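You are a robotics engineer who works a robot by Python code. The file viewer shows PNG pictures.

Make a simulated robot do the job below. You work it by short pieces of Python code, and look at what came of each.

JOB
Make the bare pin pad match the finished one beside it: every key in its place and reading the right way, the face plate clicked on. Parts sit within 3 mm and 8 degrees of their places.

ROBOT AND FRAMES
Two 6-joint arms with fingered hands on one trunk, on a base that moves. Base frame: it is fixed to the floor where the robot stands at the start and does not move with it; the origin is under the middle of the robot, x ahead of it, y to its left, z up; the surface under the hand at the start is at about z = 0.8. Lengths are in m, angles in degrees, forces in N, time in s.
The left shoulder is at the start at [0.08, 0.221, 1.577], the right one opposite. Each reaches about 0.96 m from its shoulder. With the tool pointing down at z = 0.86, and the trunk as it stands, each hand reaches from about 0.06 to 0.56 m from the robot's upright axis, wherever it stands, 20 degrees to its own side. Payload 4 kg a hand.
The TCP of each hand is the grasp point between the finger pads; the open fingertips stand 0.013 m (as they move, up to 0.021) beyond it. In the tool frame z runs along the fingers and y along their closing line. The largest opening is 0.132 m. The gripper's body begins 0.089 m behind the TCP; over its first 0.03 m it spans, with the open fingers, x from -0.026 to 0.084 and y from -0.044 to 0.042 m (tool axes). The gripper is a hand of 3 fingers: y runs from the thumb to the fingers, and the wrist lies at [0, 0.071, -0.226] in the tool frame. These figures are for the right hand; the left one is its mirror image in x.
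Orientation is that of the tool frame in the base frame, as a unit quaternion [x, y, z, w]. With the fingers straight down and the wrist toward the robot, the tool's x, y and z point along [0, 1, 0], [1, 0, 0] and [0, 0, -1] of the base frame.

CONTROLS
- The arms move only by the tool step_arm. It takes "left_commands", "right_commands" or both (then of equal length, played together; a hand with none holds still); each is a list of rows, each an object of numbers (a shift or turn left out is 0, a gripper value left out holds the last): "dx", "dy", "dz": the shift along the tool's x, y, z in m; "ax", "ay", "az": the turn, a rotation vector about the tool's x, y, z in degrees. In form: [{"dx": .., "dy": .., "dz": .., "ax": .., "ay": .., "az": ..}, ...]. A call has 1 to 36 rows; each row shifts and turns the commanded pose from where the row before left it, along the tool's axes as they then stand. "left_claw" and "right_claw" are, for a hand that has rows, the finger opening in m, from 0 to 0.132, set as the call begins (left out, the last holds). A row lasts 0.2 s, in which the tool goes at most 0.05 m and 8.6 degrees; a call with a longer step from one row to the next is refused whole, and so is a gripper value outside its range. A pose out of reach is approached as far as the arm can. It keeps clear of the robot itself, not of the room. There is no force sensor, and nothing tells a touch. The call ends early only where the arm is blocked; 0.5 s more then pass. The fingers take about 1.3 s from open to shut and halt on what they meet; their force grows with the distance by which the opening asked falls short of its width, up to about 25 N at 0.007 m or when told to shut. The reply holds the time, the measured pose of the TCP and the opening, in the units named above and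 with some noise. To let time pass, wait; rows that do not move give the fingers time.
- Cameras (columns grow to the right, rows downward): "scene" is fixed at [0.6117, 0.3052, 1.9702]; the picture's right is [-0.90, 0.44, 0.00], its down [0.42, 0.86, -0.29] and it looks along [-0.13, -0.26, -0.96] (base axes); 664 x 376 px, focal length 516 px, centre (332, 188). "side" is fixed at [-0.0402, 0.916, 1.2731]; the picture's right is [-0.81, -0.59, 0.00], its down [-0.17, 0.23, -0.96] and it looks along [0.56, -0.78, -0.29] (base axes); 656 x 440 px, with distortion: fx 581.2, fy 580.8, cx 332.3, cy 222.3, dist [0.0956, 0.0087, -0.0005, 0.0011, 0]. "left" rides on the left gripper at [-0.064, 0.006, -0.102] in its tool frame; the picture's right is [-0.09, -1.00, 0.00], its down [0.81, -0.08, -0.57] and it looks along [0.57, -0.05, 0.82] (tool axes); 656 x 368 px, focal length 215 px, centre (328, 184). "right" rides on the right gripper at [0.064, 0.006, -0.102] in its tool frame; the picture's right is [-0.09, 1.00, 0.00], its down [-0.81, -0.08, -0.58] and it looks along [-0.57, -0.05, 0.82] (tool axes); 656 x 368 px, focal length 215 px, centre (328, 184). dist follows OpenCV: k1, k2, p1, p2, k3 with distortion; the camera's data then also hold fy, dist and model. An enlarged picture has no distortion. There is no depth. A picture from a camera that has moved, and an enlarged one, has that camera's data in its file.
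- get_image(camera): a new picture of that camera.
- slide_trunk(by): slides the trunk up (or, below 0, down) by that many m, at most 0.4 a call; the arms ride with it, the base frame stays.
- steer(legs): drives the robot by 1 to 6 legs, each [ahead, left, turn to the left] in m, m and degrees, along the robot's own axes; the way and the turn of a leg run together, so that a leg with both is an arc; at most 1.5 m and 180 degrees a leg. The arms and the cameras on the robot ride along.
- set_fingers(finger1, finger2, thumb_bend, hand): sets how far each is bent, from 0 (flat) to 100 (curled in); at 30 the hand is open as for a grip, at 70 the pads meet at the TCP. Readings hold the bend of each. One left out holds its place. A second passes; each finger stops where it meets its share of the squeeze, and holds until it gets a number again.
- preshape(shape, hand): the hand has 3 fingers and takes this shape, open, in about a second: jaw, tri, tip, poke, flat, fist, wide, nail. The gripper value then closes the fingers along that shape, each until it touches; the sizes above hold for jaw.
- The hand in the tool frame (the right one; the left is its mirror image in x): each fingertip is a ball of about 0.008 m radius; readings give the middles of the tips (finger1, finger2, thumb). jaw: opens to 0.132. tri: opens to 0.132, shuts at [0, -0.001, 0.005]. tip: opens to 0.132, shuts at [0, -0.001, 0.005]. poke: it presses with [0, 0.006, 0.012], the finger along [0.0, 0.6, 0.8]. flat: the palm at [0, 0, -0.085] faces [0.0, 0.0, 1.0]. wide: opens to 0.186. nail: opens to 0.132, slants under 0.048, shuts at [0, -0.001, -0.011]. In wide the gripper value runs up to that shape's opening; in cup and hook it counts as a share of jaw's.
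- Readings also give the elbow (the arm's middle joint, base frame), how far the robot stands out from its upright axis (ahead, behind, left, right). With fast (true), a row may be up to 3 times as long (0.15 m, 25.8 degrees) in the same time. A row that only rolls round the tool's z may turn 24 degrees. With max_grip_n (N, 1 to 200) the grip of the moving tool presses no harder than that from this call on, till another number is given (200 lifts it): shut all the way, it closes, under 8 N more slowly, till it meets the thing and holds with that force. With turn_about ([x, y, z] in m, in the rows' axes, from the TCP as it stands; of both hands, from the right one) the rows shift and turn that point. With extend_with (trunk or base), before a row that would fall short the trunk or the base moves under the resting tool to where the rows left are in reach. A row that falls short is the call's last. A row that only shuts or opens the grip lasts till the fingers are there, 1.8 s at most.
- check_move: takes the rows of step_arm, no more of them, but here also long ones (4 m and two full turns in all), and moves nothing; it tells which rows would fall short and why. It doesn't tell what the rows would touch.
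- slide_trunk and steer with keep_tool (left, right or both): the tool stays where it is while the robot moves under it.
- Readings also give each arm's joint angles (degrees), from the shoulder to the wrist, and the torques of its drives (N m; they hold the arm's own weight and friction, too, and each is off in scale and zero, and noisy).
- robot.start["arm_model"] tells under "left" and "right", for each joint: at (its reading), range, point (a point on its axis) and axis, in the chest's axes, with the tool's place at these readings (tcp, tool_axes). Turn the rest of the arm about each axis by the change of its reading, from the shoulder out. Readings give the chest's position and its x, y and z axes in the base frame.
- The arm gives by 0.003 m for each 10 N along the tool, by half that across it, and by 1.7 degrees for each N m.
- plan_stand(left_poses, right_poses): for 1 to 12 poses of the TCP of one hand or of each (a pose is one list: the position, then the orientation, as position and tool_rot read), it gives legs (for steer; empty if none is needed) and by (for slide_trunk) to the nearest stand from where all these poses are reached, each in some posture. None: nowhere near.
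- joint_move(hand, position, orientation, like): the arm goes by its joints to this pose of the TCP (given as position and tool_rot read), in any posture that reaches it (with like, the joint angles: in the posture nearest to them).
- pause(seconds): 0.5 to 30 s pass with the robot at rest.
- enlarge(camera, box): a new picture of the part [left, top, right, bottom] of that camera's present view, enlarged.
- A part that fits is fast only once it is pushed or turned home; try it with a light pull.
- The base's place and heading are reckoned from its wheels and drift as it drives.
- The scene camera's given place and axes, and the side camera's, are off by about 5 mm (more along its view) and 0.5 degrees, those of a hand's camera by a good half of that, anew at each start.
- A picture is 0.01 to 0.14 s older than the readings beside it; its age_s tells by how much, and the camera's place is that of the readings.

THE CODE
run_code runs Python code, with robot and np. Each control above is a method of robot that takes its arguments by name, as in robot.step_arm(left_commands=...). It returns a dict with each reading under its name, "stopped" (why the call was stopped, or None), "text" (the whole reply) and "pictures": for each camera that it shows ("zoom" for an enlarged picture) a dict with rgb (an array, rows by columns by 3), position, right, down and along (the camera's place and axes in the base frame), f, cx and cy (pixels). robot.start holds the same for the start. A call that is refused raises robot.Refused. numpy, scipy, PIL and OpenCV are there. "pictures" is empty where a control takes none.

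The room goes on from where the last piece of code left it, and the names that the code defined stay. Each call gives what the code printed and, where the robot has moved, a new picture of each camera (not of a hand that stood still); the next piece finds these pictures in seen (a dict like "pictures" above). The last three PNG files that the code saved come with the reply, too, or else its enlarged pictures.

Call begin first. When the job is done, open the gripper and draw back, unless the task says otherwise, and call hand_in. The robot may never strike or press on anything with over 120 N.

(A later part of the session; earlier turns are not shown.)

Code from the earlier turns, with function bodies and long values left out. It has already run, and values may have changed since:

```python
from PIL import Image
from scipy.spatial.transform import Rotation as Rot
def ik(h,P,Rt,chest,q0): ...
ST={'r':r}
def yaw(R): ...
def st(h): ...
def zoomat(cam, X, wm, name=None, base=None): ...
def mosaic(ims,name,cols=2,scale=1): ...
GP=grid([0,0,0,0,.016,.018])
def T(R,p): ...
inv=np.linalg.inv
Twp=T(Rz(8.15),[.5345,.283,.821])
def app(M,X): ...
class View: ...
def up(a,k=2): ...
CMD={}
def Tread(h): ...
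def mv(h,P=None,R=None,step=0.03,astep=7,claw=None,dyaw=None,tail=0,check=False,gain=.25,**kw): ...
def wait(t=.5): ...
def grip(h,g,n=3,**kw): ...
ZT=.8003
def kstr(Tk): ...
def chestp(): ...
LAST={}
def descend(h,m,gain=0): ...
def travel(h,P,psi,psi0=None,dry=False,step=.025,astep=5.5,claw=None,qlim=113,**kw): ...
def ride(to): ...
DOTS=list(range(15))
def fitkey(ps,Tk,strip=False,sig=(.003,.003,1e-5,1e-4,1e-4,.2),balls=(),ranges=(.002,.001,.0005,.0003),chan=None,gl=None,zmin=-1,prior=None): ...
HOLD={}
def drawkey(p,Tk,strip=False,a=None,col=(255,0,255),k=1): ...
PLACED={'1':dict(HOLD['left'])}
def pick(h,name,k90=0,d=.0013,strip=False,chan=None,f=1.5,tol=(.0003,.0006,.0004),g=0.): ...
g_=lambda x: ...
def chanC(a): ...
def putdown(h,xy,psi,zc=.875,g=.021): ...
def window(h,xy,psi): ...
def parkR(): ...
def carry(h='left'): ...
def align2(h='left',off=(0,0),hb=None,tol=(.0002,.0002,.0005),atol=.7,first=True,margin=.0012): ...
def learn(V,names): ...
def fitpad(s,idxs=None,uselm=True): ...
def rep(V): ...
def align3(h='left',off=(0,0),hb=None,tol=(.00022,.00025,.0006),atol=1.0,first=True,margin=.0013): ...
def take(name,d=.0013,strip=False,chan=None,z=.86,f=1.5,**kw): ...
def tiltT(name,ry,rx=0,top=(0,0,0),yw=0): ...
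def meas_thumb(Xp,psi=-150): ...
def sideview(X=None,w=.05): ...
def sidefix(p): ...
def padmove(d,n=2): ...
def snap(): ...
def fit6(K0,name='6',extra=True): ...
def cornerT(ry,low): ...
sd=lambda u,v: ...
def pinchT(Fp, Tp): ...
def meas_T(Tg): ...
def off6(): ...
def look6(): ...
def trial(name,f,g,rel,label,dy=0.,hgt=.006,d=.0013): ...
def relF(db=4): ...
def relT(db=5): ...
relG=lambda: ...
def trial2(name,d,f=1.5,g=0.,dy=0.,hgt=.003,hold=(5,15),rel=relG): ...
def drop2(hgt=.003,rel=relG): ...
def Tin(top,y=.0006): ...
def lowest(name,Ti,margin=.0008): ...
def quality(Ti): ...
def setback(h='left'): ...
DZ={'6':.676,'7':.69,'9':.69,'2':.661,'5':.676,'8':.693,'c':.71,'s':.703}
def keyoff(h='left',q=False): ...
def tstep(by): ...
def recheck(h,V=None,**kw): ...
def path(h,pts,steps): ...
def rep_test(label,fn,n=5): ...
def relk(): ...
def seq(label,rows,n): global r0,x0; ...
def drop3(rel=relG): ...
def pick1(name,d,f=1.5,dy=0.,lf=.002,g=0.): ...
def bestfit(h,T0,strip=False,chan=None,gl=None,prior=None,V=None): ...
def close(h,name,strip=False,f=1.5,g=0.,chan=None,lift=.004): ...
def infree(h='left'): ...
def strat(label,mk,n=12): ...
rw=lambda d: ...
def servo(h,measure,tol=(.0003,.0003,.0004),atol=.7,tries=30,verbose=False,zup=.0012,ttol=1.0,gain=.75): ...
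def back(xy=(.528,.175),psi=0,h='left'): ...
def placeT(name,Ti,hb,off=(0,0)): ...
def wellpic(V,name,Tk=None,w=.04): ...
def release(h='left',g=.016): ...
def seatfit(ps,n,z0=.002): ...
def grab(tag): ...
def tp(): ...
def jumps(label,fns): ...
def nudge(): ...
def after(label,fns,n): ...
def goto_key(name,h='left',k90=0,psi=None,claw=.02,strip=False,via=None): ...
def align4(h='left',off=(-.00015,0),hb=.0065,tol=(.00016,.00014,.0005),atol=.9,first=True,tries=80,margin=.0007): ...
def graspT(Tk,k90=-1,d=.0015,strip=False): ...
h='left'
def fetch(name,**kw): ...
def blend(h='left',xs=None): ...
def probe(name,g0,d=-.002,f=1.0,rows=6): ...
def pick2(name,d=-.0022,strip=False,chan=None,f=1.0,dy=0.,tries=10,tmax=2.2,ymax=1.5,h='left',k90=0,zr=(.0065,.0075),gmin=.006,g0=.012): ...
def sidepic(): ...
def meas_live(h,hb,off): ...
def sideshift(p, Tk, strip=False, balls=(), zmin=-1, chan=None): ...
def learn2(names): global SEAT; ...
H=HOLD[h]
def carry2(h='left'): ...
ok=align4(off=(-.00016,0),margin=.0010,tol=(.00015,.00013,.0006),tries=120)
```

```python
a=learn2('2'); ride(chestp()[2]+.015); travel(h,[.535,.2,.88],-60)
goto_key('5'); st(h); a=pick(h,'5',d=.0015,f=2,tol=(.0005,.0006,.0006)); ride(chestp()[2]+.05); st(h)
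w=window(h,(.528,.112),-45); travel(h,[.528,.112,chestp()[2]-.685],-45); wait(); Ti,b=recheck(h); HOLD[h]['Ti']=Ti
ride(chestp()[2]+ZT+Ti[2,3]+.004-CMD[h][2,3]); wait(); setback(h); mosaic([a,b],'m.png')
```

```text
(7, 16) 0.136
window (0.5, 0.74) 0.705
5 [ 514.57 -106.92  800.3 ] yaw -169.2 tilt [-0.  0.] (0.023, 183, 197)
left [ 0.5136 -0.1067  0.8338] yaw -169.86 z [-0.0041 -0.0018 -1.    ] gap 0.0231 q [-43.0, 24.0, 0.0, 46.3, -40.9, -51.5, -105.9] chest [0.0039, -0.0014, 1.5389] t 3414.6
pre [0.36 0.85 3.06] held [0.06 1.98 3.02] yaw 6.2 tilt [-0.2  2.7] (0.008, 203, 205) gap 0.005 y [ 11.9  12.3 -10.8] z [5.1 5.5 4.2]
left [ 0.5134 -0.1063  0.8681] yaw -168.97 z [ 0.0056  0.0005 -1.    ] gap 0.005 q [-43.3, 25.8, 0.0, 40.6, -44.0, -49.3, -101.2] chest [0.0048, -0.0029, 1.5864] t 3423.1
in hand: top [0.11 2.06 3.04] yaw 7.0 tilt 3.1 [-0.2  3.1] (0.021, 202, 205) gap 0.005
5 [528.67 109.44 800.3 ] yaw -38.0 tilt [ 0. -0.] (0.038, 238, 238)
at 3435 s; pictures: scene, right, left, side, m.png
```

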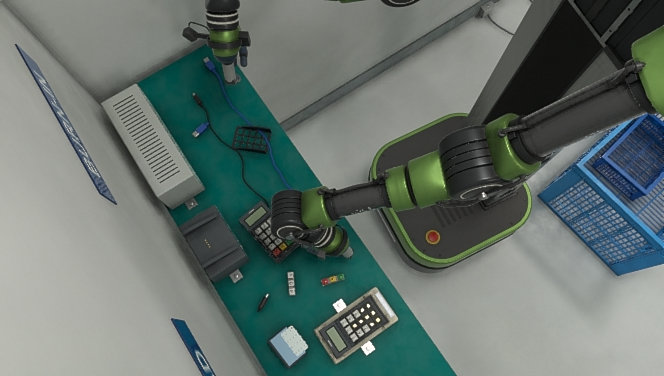

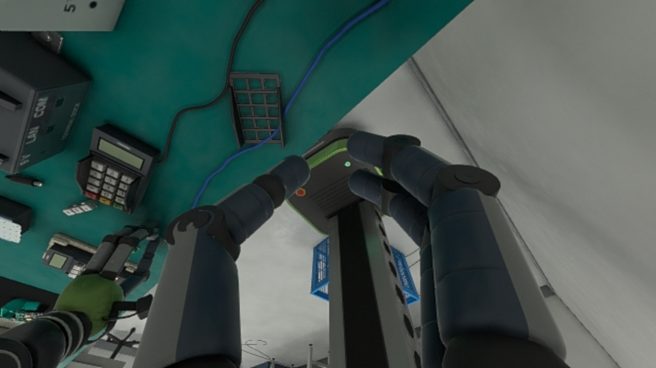

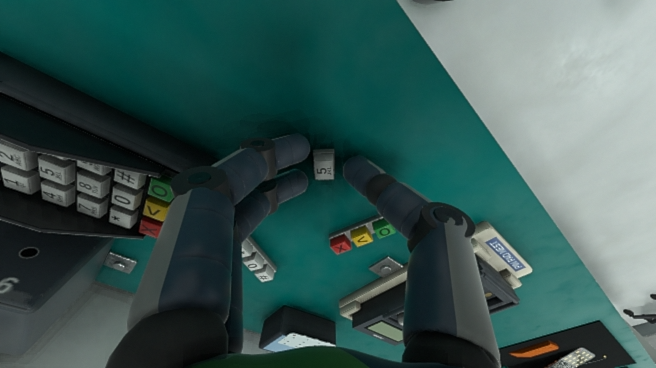

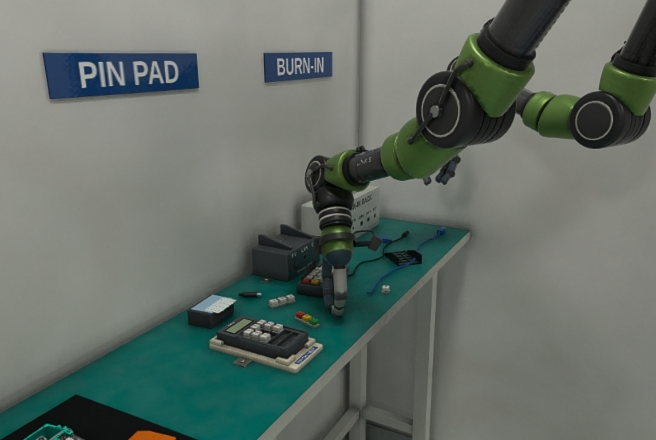

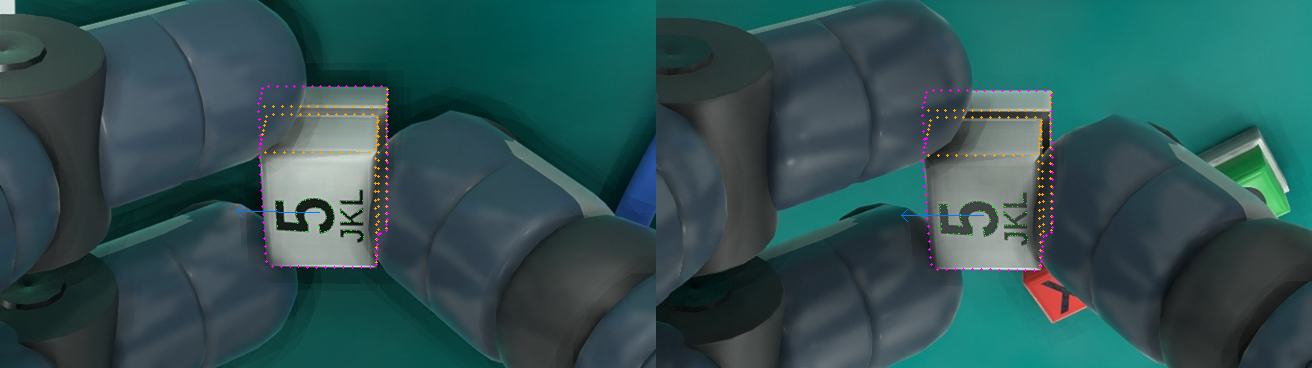

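```python
fetch('5',d=-.0026,zr=(.0069,.0077),tries=16,tmax=2.2,ymax=1.3,gmin=.0061)
```

```text
pre [0.18 1.28 7.52] held [0.46 0.18 7.45] yaw 0.6 tilt [ 0.1 -4.4] (0.009, 194, 195) gap 0.0064 y [ 10.   11.2 -12. ] z [4.5 5.6 3.7]
5 [528.85 110.45 800.3 ] yaw -37.0 tilt [-0. -0.] (0.039, 228, 234)
pre [0.11 1.25 7.51] held [0.16 0.6  7.45] yaw -0.1 tilt [ 0.1 -2. ] (0.01, 201, 207) gap 0.006 y [ 10.1  10.7 -12.1] z [4.5 5.1 3.5]
5 [528.55 111.37 800.3 ] yaw -36.3 tilt [-0.  0.] (0.018, 203, 234)
pre [-0.21  0.83  7.29] held [-0.23  1.21  7.26] yaw -0.2 tilt [-2.6  1. ] (0.009, 216, 232) gap 0.0063 y [ 12.8  12.1 -12. ] z [5.9 4.8 4.1]
5 [528.86 111.04 800.3 ] yaw -38.4 tilt [-0. -0.] (0.027, 247, 248)
pre [-0.03  1.35  7.17] held [-0.03  0.24  7.28] yaw -1.1 tilt [ 2.4 -5.8] (0.016, 219, 224) gap 0.0057 y [ 11.   11.2 -12.6] z [5.3 5.1 3.7]
5 [530.56 109.56 800.3 ] yaw -37.8 tilt [-0. -0.] (0.025, 205, 234)
pre [-0.24  1.17  7.4 ] held [-0.16 -0.74  7.46] yaw 1.9 tilt [ 0.2 -5.5] (0.016, 172, 202) gap 0.0065 y [ 10.3   9.7 -12.8] z [5.2 5.2 4. ]
5 [531.91 108.92 800.3 ] yaw -38.4 tilt [-0. -0.] (0.038, 207, 234)
pre [0.29 0.82 7.63] held [0.3  1.12 7.54] yaw 1.6 tilt [ 0.4 -0.3] (0.01, 218, 234) gap 0.0058 y [ 11.5  11.8 -12.1] z [4.9 4.9 3.7]
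5 [531.64 108.59 800.3 ] yaw -34.9 tilt [0. 0.] (0.011, 183, 206)
pre [0.17 0.88 7.27] held [-0.03  0.19  7.23] yaw 0.9 tilt [ 0.2 -2.8] (0.011, 229, 238) gap 0.0071 y [ 10.6  10.9 -13.2] z [4.6 4.3 4. ]
5 [531.22 109.32 800.3 ] yaw -35.1 tilt [-0.  0.] (0.017, 236, 238)
pre [0.31 1.01 7.66] held [-0.09  0.91  7.68] yaw 1.4 tilt [-1.7  1.7] (0.006, 198, 199) gap 0.0063 y [ 11.8  11.1 -11.5] z [5.5 5.7 4.2]
5 [531.27 109.07 800.3 ] yaw -34.3 tilt [-0. -0.] (0.034, 233, 235)
pre [-0.04  1.88  7.32] held [-0.11  0.11  7.42] yaw 0.5 tilt [-0.2 -7.6] (0.013, 227, 230) gap 0.0048 y [ 10.8  11.4 -12.9] z [6.1 5.9 4.5]
5 [530.87 109.87 800.3 ] yaw -33.2 tilt [0. 0.] (0.02, 206, 207)
pre [0.01 1.01 7.18] held [-0.06  0.58  7.11] yaw 0.1 tilt [ 0.5 -0.9] (0.011, 210, 216) gap 0.0059 y [ 12.5  11.3 -11.7] z [5.  5.6 3.8]
5 [530.59 108.84 800.3 ] yaw -31.5 tilt [-0. -0.] (0.039, 205, 207)
pre [-0.3   1.38  7.68] held [-0.07  0.39  7.58] yaw -1.5 tilt [ 0.3 -1.4] (0.011, 213, 217) gap 0.0068 y [ 10.7  11.1 -12.3] z [5.1 4.9 4.5]
5 [529.79 109.14 800.3 ] yaw -33.9 tilt [ 0. -0.] (0.029, 248, 250)
pre [-0.27  0.97  7.45] held [-0.19  0.26  7.35] yaw -1.4 tilt [-0.2 -2.4] (0.009, 205, 206) gap 0.0067 y [ 11.1  10.6 -11.9] z [5.3 5.2 3.8]
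5 [530.8  110.39 800.3 ] yaw -36.4 tilt [ 0. -0.] (0.037, 234, 250)
pre [-0.19  1.3   7.53] held [0.03 0.28 7.43] yaw -0.6 tilt [-0.1 -4.1] (0.011, 223, 226) gap 0.0065 y [ 11.4  11.1 -12.5] z [4.2 5.3 3.6]
5 [531.27 110.47 800.3 ] yaw -36.2 tilt [-0. -0.] (0.044, 205, 207)
pre [0.24 1.17 7.32] held [0.16 1.03 7.28] yaw 1.4 tilt [-1.  -0.7] (0.012, 219, 237) gap 0.0053 y [ 11.4  12.1 -12.2] z [6.3 4.8 3.5]
5 [530.47 110.94 800.3 ] yaw -33.3 tilt [-0. -0.] (0.016, 205, 206)
pre [0.19 1.27 7.29] held [-0.47  0.1   7.35] yaw 1.5 tilt [-0.5 -1.6] (0.011, 237, 250) gap 0.0039 y [ 11.5   9.9 -13.4] z [6.4 5.7 5.5]
5 [529.09 111.32 800.3 ] yaw -33.4 tilt [-0. -0.] (0.042, 205, 236)
pre [-0.3   0.97  7.61] held [-0.33  0.35  7.8 ] yaw -4.3 tilt [2.2 1.4] (0.013, 228, 236) gap 0.006 y [ 10.5  11.1 -13. ] z [5.1 6.2 4.4]
5 [528.33 111.57 800.3 ] yaw -35.9 tilt [-0. -0.] (0.026, 249, 250)
False
at 3753 s; pictures: scene, left, side, 11173_zoom.png, 11178_zoom.png, 11185_zoom.png
```

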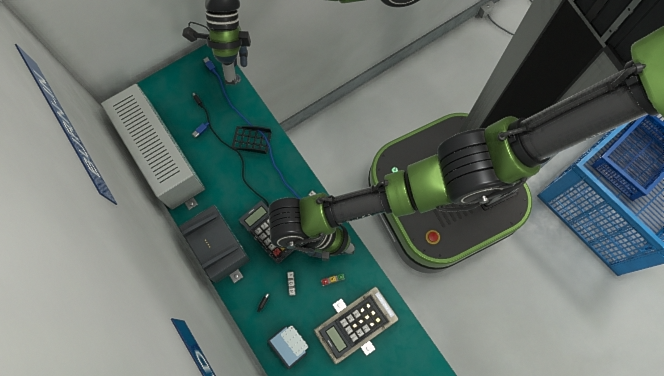

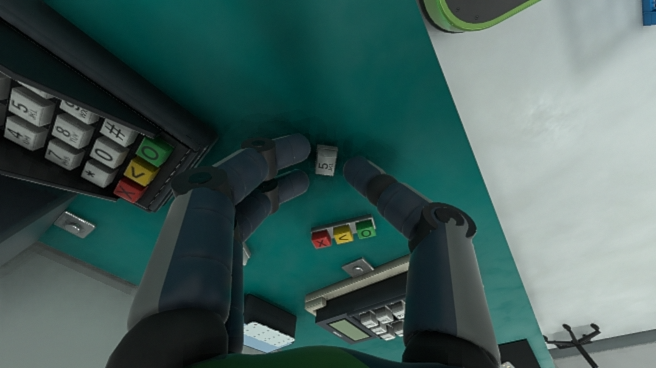

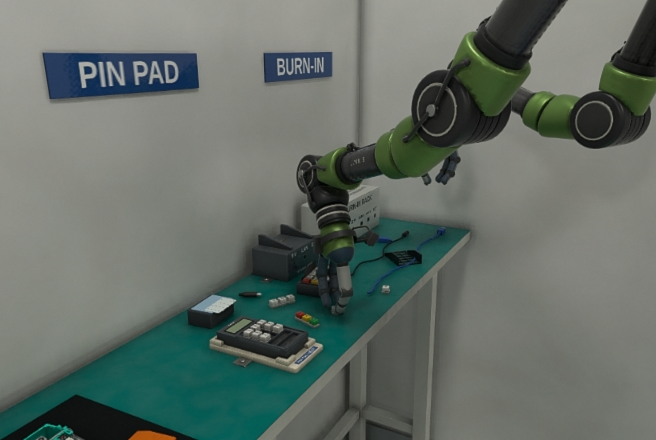

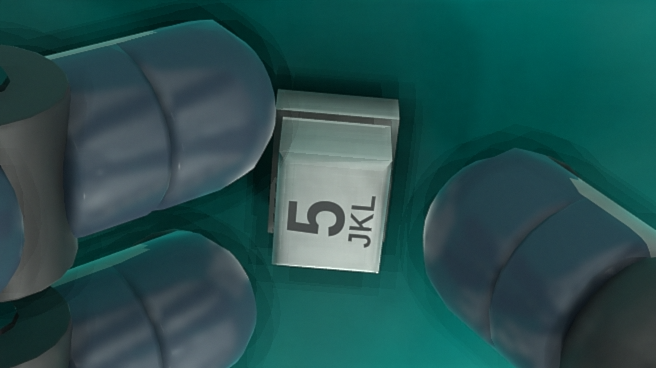

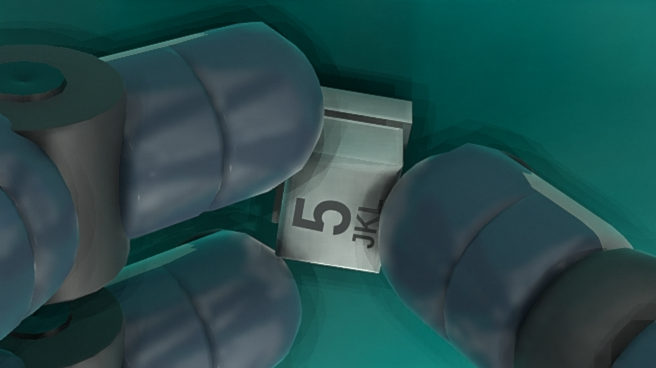

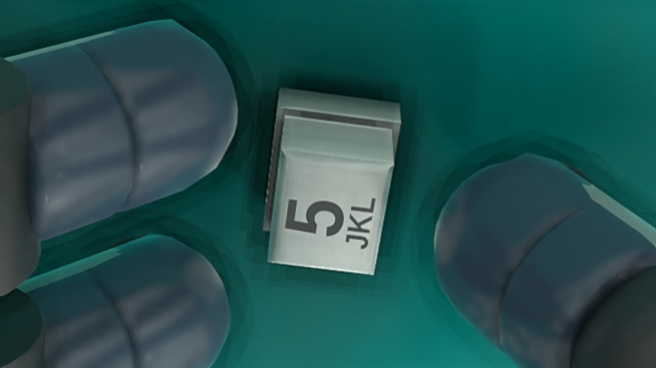

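```python
fetch('5',d=-.0025,zr=(.0069,.0077),tries=16,tmax=2.2,ymax=1.3,gmin=.0058,dy=-.0005,g0=.011)
```

```text
pre [0.12 0.66 7.36] held [0.26 0.74 7.34] yaw -0.3 tilt [ 0.9 -0.3] (0.007, 226, 238) gap 0.0074 y [ 11.9  11.9 -12.3] z [5.  4.7 4. ]
True
top [0.26 0.74 7.33] yaw -0.3 [ 0.9 -0.3] (0.007, 225, 237) 0.0074 3759.8
top now [0.26 0.74 7.34]
key off well [-0.3   2.09 19.36] yaw -0.5 tilt [-0.5  1.1] | top in hand [0.28 0.77 7.36] (0.011, 196, 247) (6, 12) 0.143 chest 1.5387 gap 0.0074
at 3766 s; pictures: scene, right, left, side, m1.png
```

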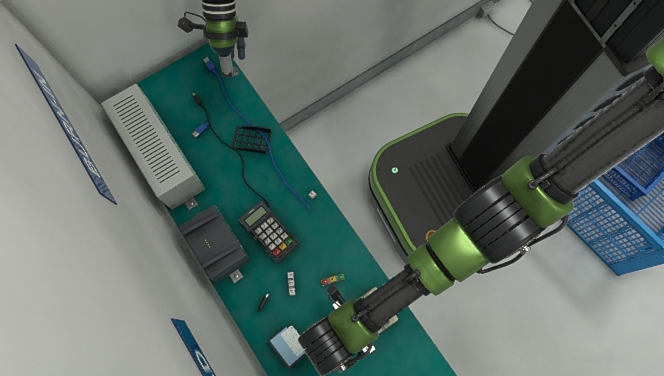

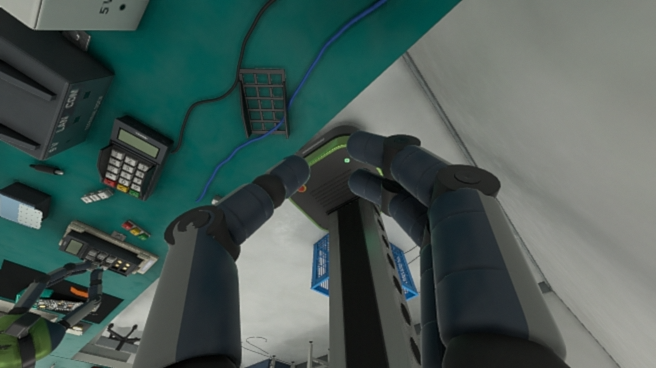

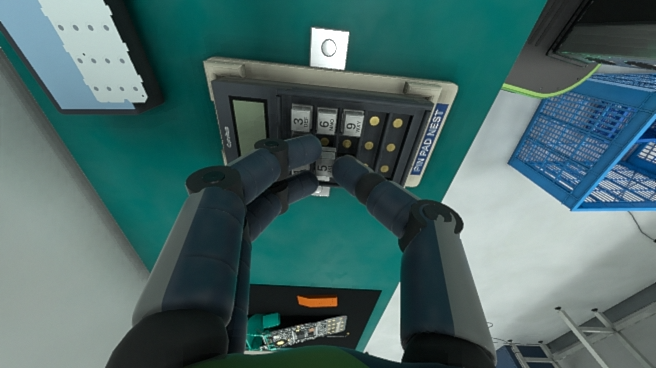

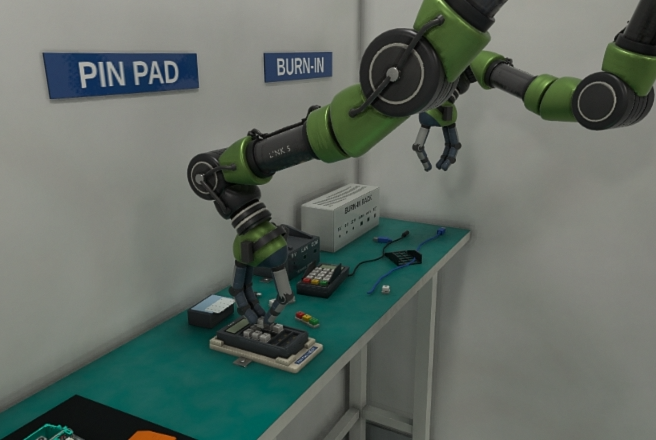

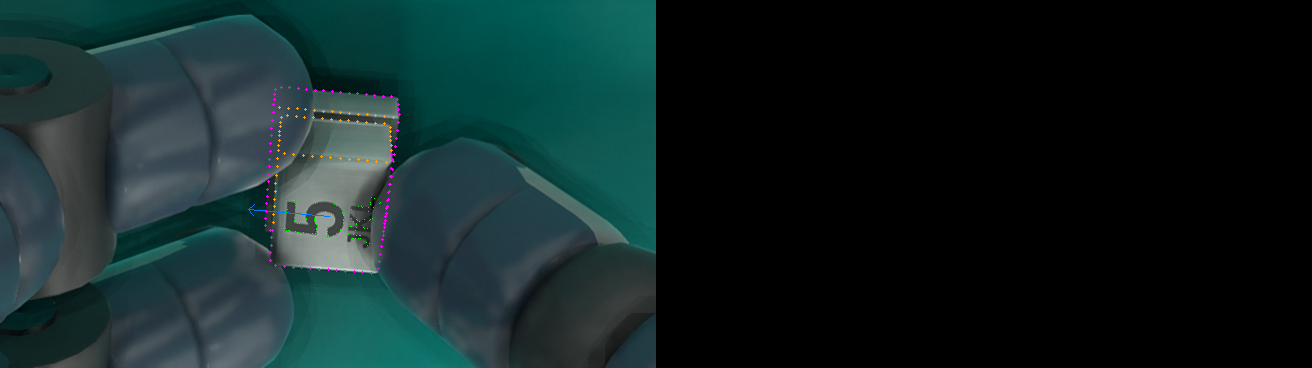

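```python
ok=align4(off=(-.00016,0),margin=.0022,tol=(.0005,.0005,.0005),tries=60)
p_,_=zoomat('side',app(Twp,[.026,.005,.016]),.05); Image.fromarray(up(p_['rgb'][120:320,230:470],5)).save('z1.png')
```

```text
hb 0.0094 lowest 0.0094
True 1 (4, 11) 0.078 key off its well [-0.39  0.49  8.96] yaw -0.0 tilt [-0.5  0.5] (0.014, 157, 161)
True 1 (4, 11) 0.078 key off its well [-0.35  0.46  8.97] yaw -0.3 tilt [-0.5  0.5] (0.014, 157, 161)
at 3773 s; pictures: scene, right, left, side, z0.png, z1.png
```

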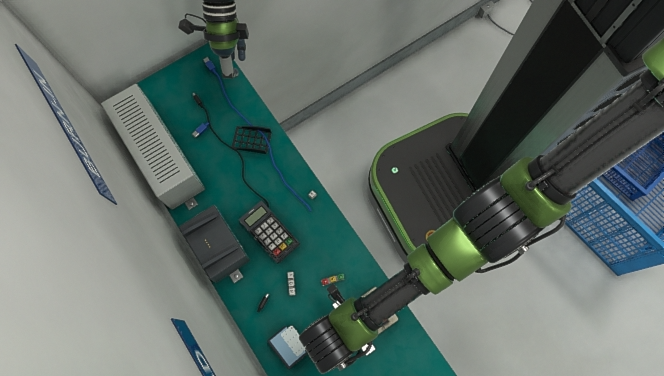

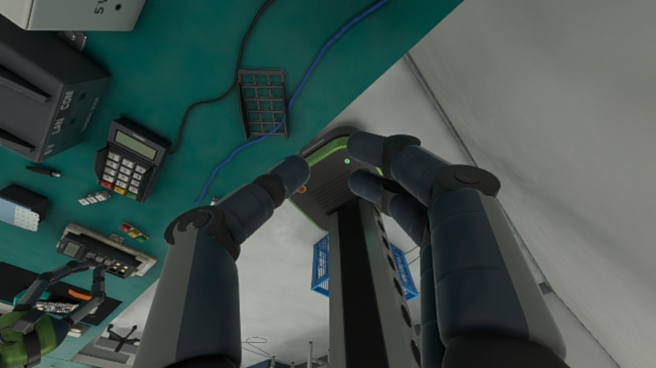

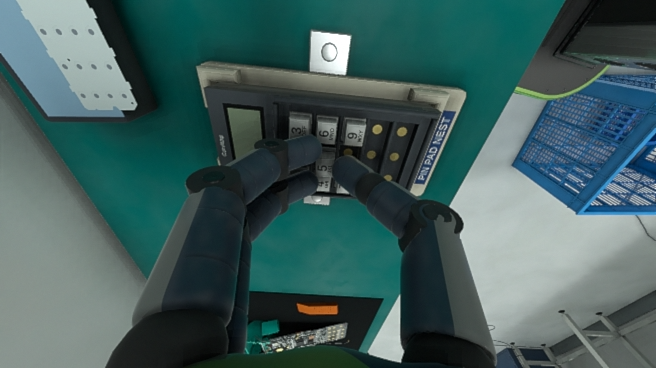

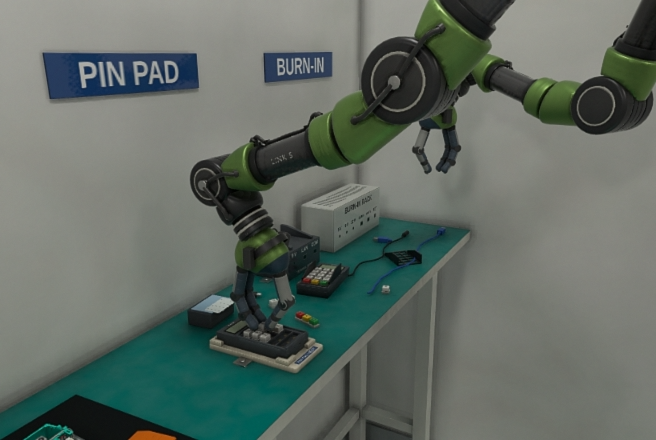

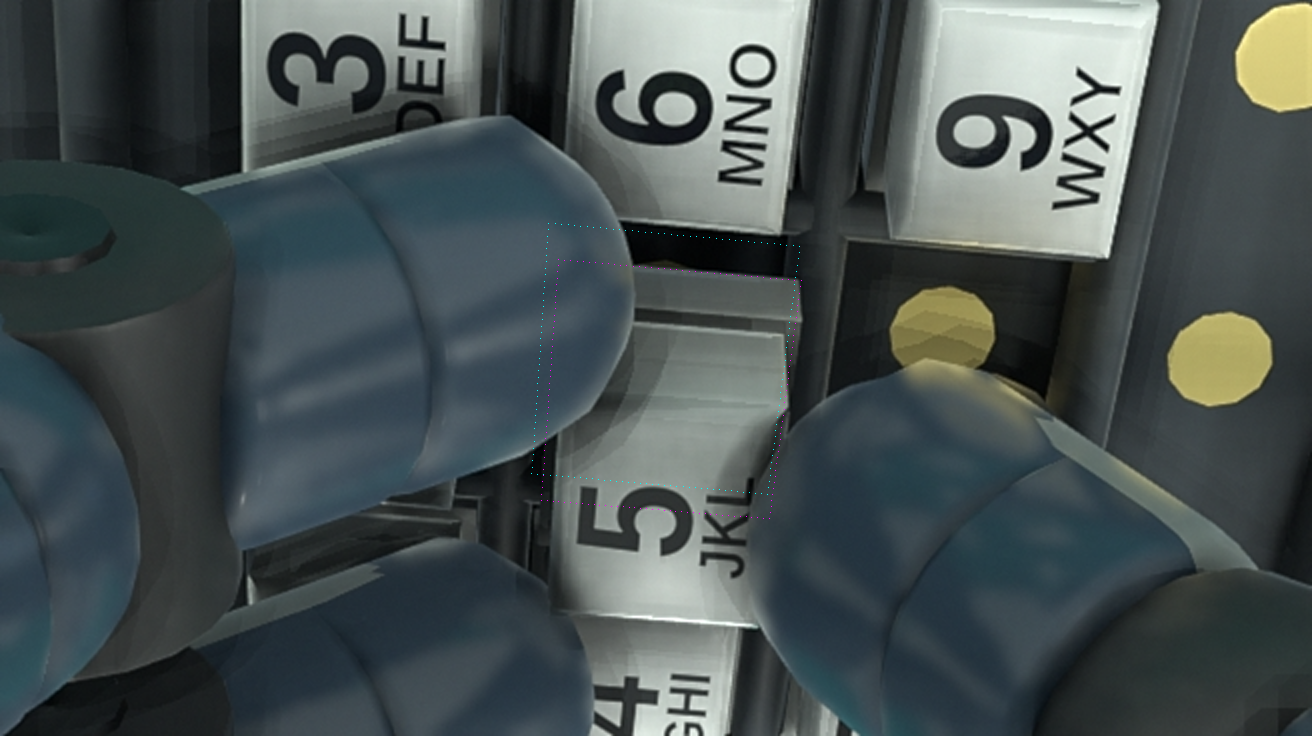

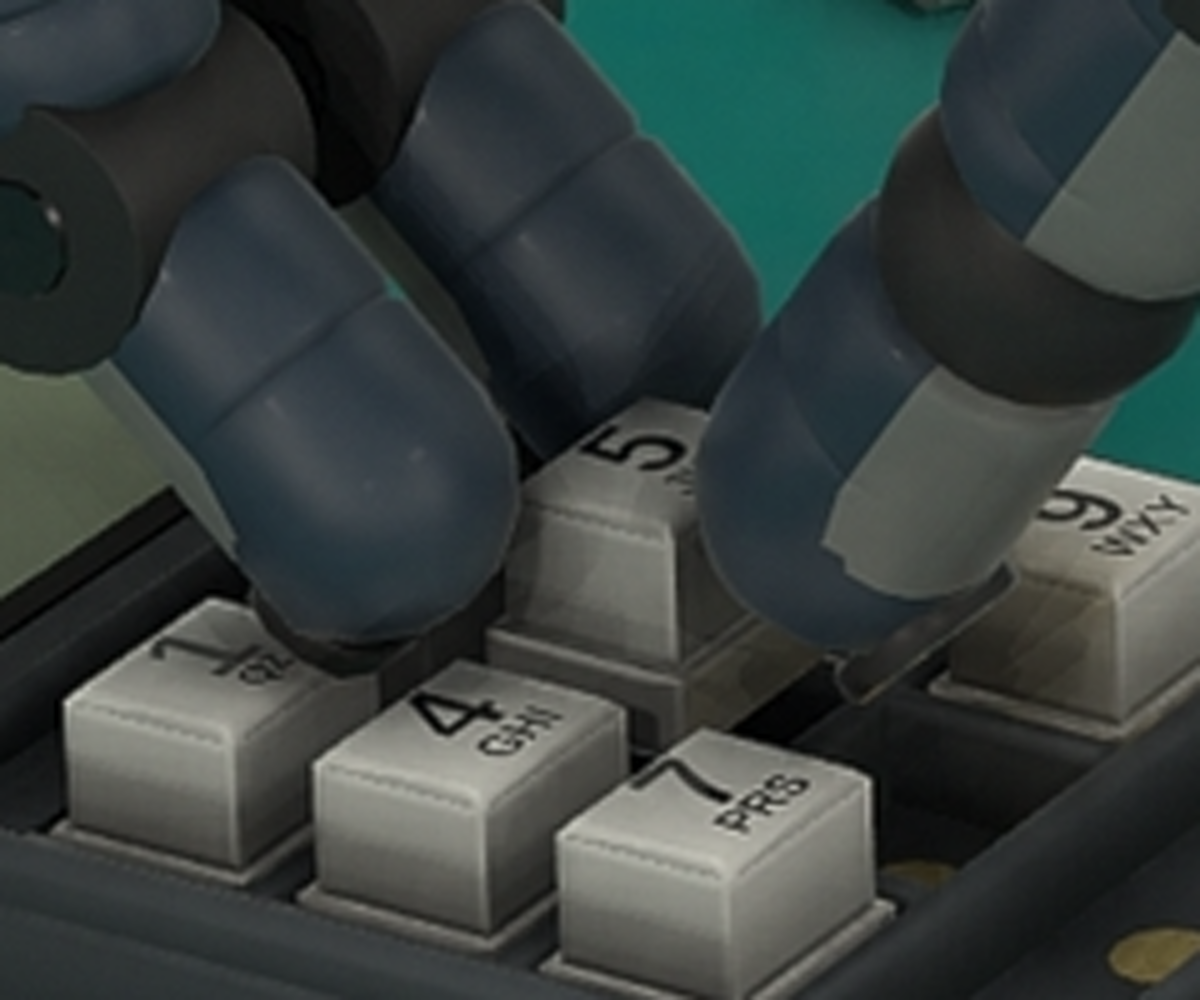

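```python
ok=align4(off=(-.00018,0),hb=.0099,margin=.001,tol=(.00012,.00012,.0006),atol=.7,tries=150,first=False)
if ok: release()
```

```text
hb 0.0099 lowest 0.0082
True 102 (4, 11) 0.08 key off its well [-0.09 -0.06  9.8 ] yaw -0.0 tilt [-0.5  0.5] (0.018, 156, 161)
True 102 (4, 11) 0.08 key off its well [-0.07 -0.12  9.8 ] yaw -0.1 tilt [-0.5  0.5] (0.018, 156, 161)
5 rel. to seat: top [0.02 0.16 1.1 ] yaw 0.1 tilt [ 3.2 -0.9] (0.012, 59, 192)
at 3890 s; pictures: scene, left, side, z0.png, z1.png, m.png
```

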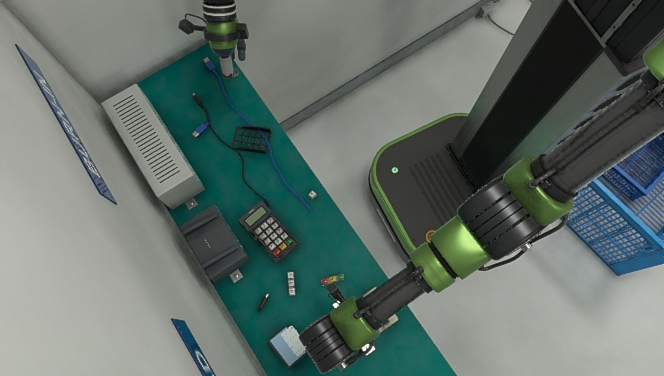

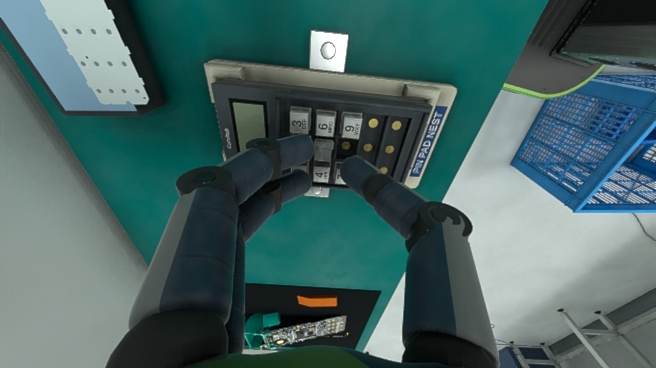

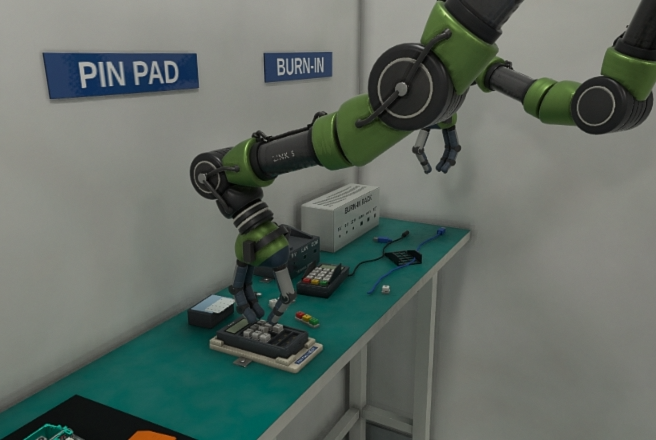

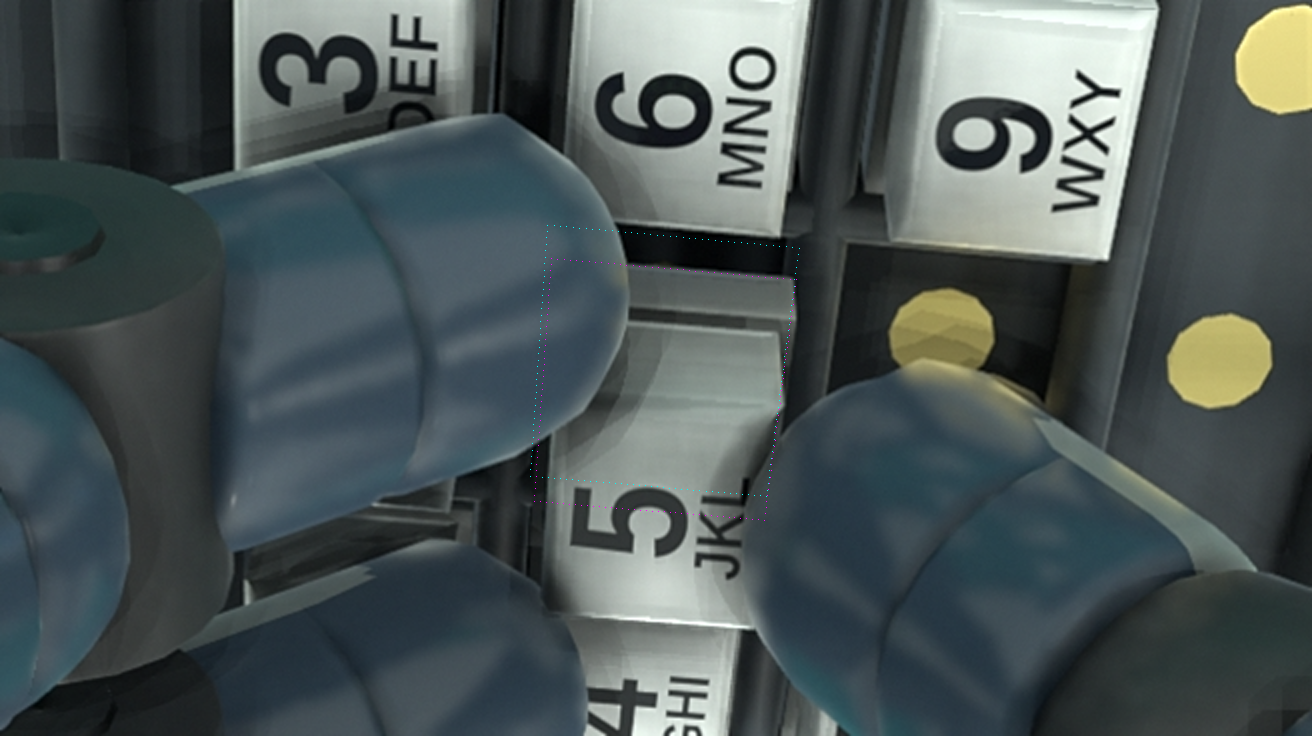

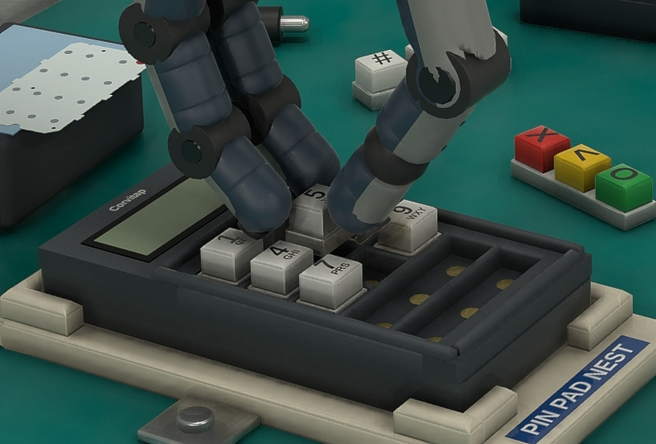

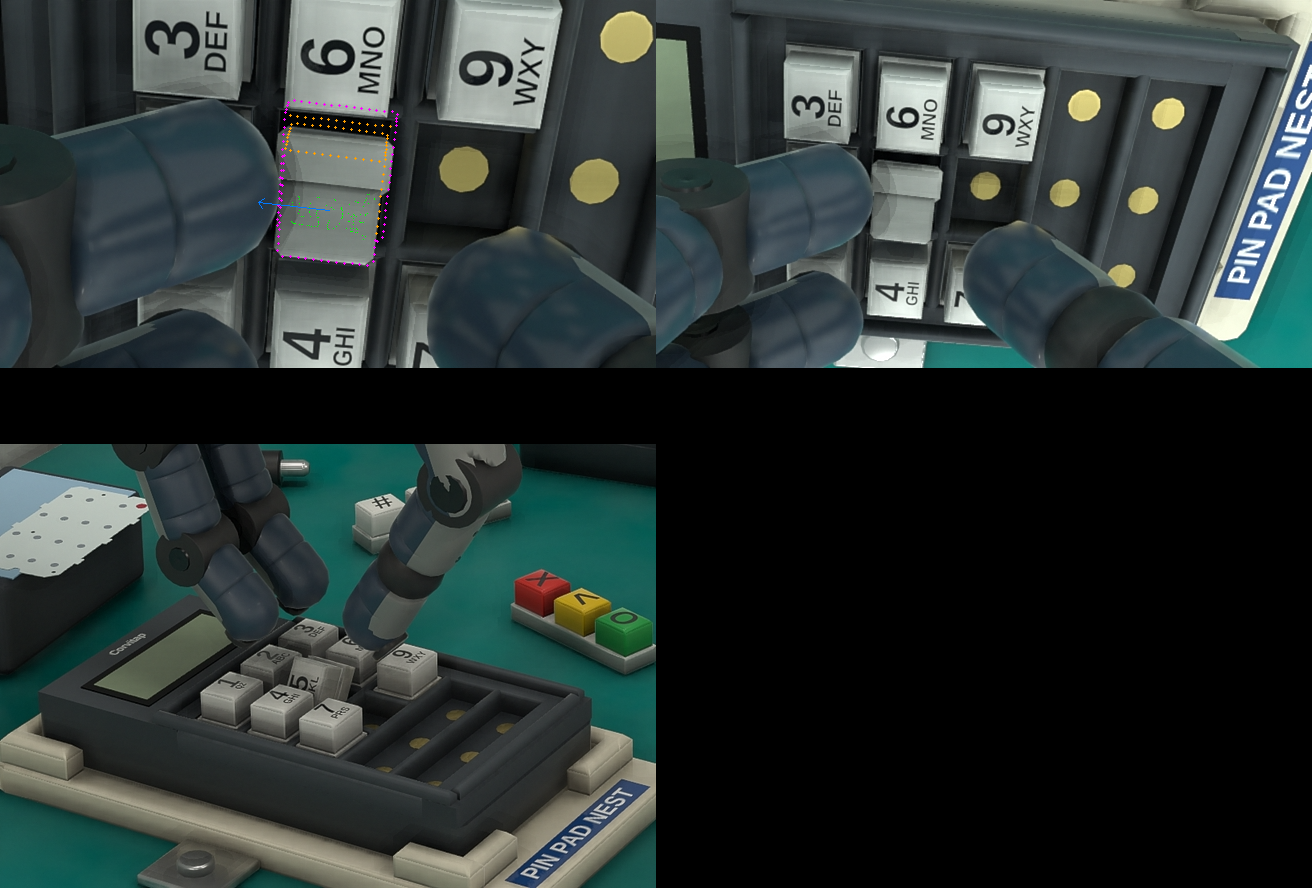

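```python
gl5=PLACED['5']['gl']; del PLACED['5']; DOTS.append(4)
mv(h,CMD[h][:3,3]+[0,0,.004],step=.004,gain=0); grip(h,.075,6); wait(); X5=app(Twp,GP[4]+[0,0,.01]); PV=[]
V=View(h); PV.append(V.z(X5,.05)); print(V.n,V.err); ride(chestp()[2]+.015)
for psi in (-70,-150):
    travel(h,[.55,.285,.878],psi); wait(); V=View(h); print(V.n,V.err); PV.append(V.z(X5,.05))
def tipT(rx,low):
    R=Rot.from_euler('x',-rx,degrees=True).as_matrix(); return T(R,np.array([.016,low[0],low[1]])-R@[0,.00735,0])
best=None
for a_ in(55,60,65,70):
  for y in(-.003,-.002,-.001,0):
    Tk,e=fitkey(PV,Twp@tipT(a_,(y,.0009)),sig=(.001,.001,.0005,.08,.04,.04),gl=None,zmin=-1,ranges=(.001,.0006,.0004))
    if best is None or e[1]>best[1][1]: best=(Tk,e)
Tk,e=best; K5=inv(Twp)@Tk; print(kstr(K5),e,np.degrees(np.arctan2(K5[1,2],K5[2,2])))
print(np.round(app(K5,[[0,a*.00735,z] for z in(0,.0045) for a in(1,-1)]+[[0,a*.0065,.0123] for a in(1,-1)])*1000,2))
mosaic([drawkey(p,Tk) for p in PV]+[PV[1]['rgb']],'m.png')
```

```text
(7, 16) 0.148
(5, 11) 0.162
(6, 14) 0.256
[16.14 -3.99  6.2 ] yaw -1.0 tilt [ 0.9 47.6] (0.065, 558, 756) 56.270979452108534
[[16.2   0.09  0.09]
 [16.08 -8.07 12.32]
 [16.27  3.84  2.59]
 [16.15 -4.33 14.81]
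 [16.38  9.85  7.63]
 [16.27  2.63 18.44]]
at 3902 s; pictures: scene, right, left, side, m.png
```

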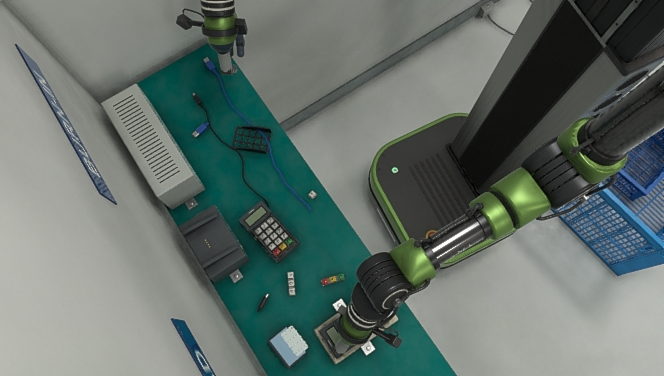

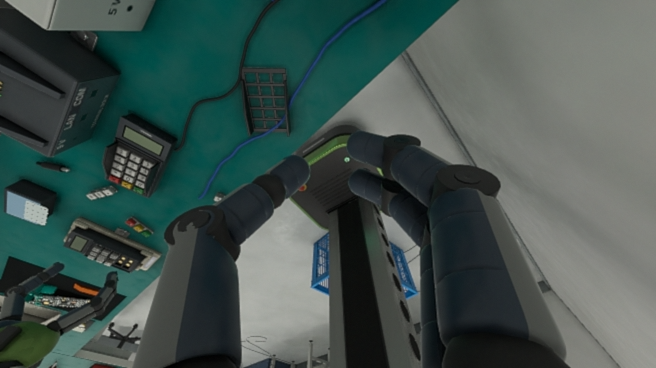

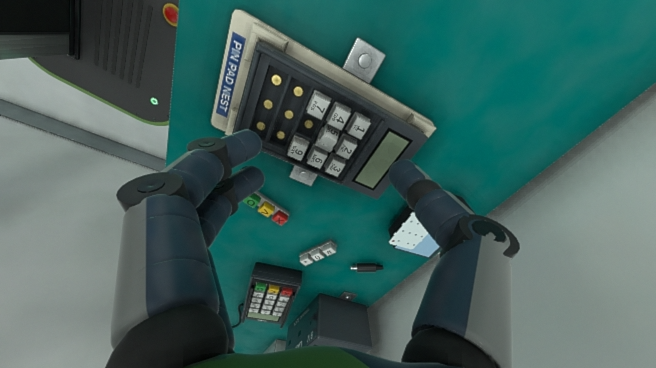

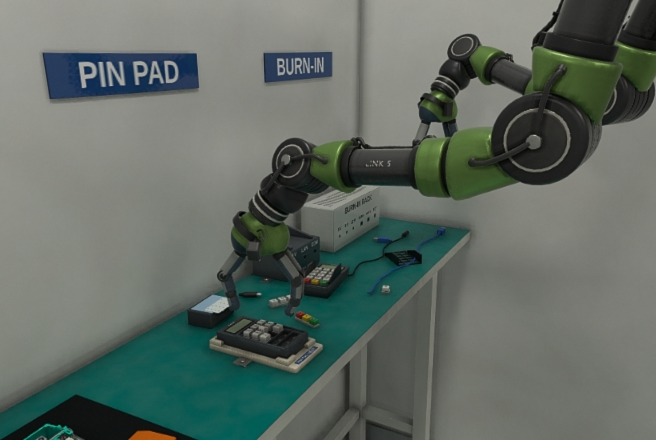

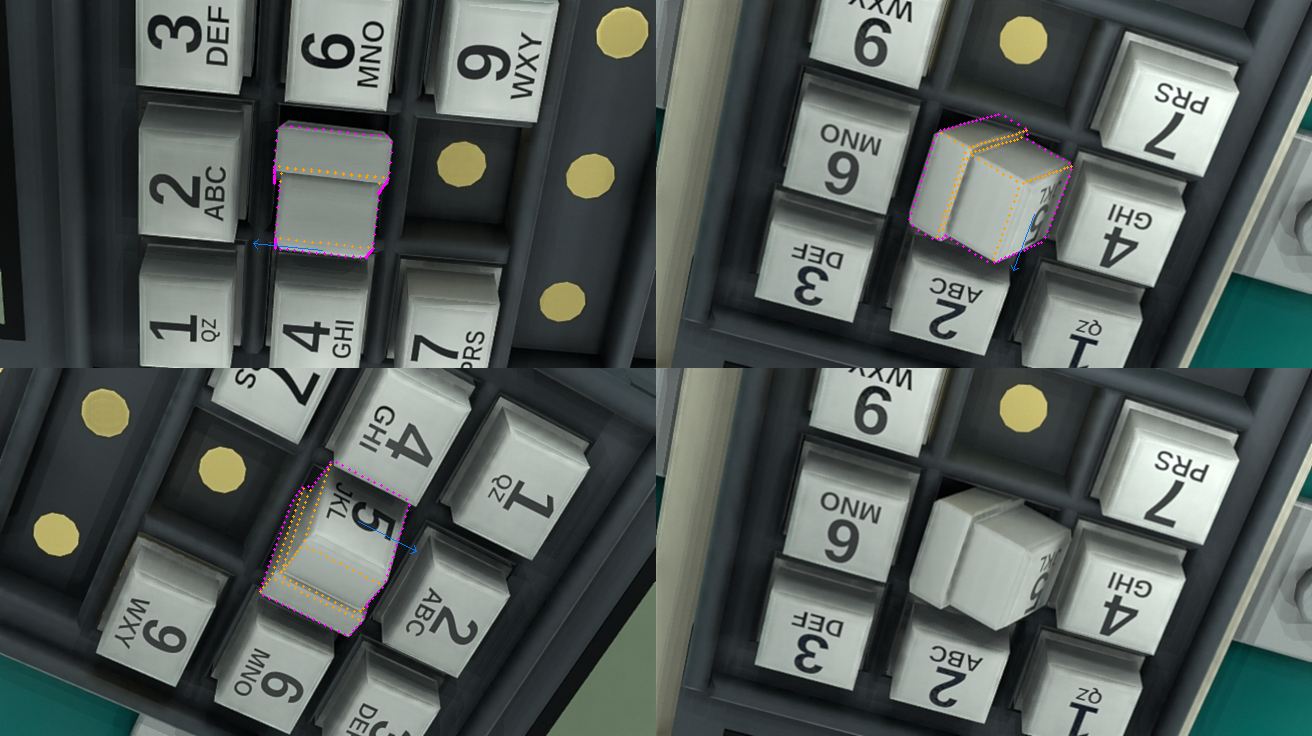

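```python
def pinch2(Fp,Tp,side=-1,roll=10):
    L=np.linalg.norm(Fp-Tp); w_=np.sqrt(L*L-.012**2-.001**2); Ft=np.array([side*.012,w_/2-.0003,.005]); Tt_=np.array([0,-w_/2-.0003,.004])
    u=(Ft-Tt_)/np.linalg.norm(Ft-Tt_); w=Twp[:3,:3]@(Fp-Tp)/L
    R_=Rot.align_vectors([w,[0,0,-1]],[u,[0,0,1]],weights=[1e4,1])[0].as_matrix(); R_=Rot.from_rotvec(w*np.radians(roll)).as_matrix()@R_
    G=T(R_,app(Twp,(Fp+Tp)/2)-R_@(Ft+Tt_)/2); print('gap',w_-.016,'yaw',yaw(R_),'z',R_[:,2],'free finger',app(inv(Twp)@G,Ft*[-1,1,1])*1000); return G
ap=app(K5,[[.0055,-.0065,.0123],[-.0055,-.0065,.0123]]); print(ap*1000)
Fp=np.array([.0286,.0026,.0227]); Tp=np.array([.0027,.0018,.0162])
for r_ in(0,10): Gp=pinch2(Fp,Tp,-1,r_)
for cz in(1.46,1.48,1.50,1.52,1.54):
    q,e=ik(h,Gp[:3,3],Gp[:3,:3],np.r_[chestp()[:2],cz],[5,30,0,50,15,-100,25]); print(cz,np.round(q),round(e,4))
```

```text
[[21.7707  2.5385 18.4299]
 [10.7724  2.7271 18.445 ]]
gap 0.007847431727546681 yaw 37.57700103010446 z [ 0.2752  0.0481 -0.9602] free finger [17.5849 23.7087 19.6853]
gap 0.007847431727546681 yaw 37.42982673763307 z [ 0.2417  0.2184 -0.9454] free finger [16.6859 23.4253 23.3022]
1.46 [   8.   14.    0.   78.   10. -111.   33.] 0.0
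1.48 [   8.   14.    0.   75.   10. -108.   32.] 0.0
1.5 [   8.   15.    0.   70.   10. -104.   31.] 0.0
1.52 [   8.   15.    0.   66.    9. -100.   31.] 0.0
1.54 [  8.  17.   0.  61.   9. -96.  30.] 0.0
at 3902 s; pictures: none, as the robot has not moved
```

```python
Gp=pinch2(Fp,Tp,-1,13); st(h)
travel(h,[.55,.28,.878],37,claw=.02); wait()
Gh=Gp.copy(); Gh[2,3]+=.018; V=View(h); D=Gh@inv(V.Tt); Cn=D@Tread(h); CMD[h]=Tread(h); mv(h,Cn[:3,3],Cn[:3,:3],step=.006,astep=3,gain=0,check=True); wait()
grip(h,.0098,5); wait(); print(ST['r']['left_fingertips'],ST['r']['left_finger_gap'])
Gh=Gp.copy(); Gh[2,3]+=.005; descend(h,meas_T(Gh)); print(servo(h,meas_T(Gh),tol=(.0004,.0004,.0008),tries=25))
def look5():
    V=View(h); tp=np.array(ST['r']['left_fingertips']); e=(inv(Twp)@V.Tt)[:3,3]-(inv(Twp)@Gp)[:3,3]
    print('off',np.round(e*1000,2),V.n,round(V.err,2),'tips',np.round(app(inv(Twp)@V.Tt,tp)*1000,1).tolist(),ST['r']['left_finger_gap'])
    p=V.z(app(Twp,GP[4]+[0,0,.014]),.06); p_,_=zoomat('side',app(Twp,[.016,.0,.018]),.05); LAST['eoff']=e
    return [drawkey(p,Twp@K5),up(p_['rgb'][128:312,164:492],2)]
mosaic(look5(),'m.png')
```

```text
gap 0.007847431727546681 yaw 37.238681278286904 z [ 0.2304  0.2685 -0.9353] free finger [16.4237 23.214  24.3731]
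left [0.5502 0.2828 0.8779] yaw -150.16 z [-0.0017  0.001  -1.    ] gap 0.0745 q [4.0, 5.1, 0.0, 79.4, -21.6, -49.5, -145.1] chest [0.003, 0.0, 1.5461] t 3902.4
[[-0.0119, 0.0132, 0.0044], [0.011, 0.0147, 0.005], [0.0002, -0.0139, 0.0025]] 0.0134
True
off [0.12 0.01 5.77] (2, 10) 0.15 tips [[29.8, 3.3, 29.6], [19.6, 23.8, 31.2], [1.0, 0.9, 22.8]] 0.0134
at 3918 s; pictures: scene, left, side, m.png
```

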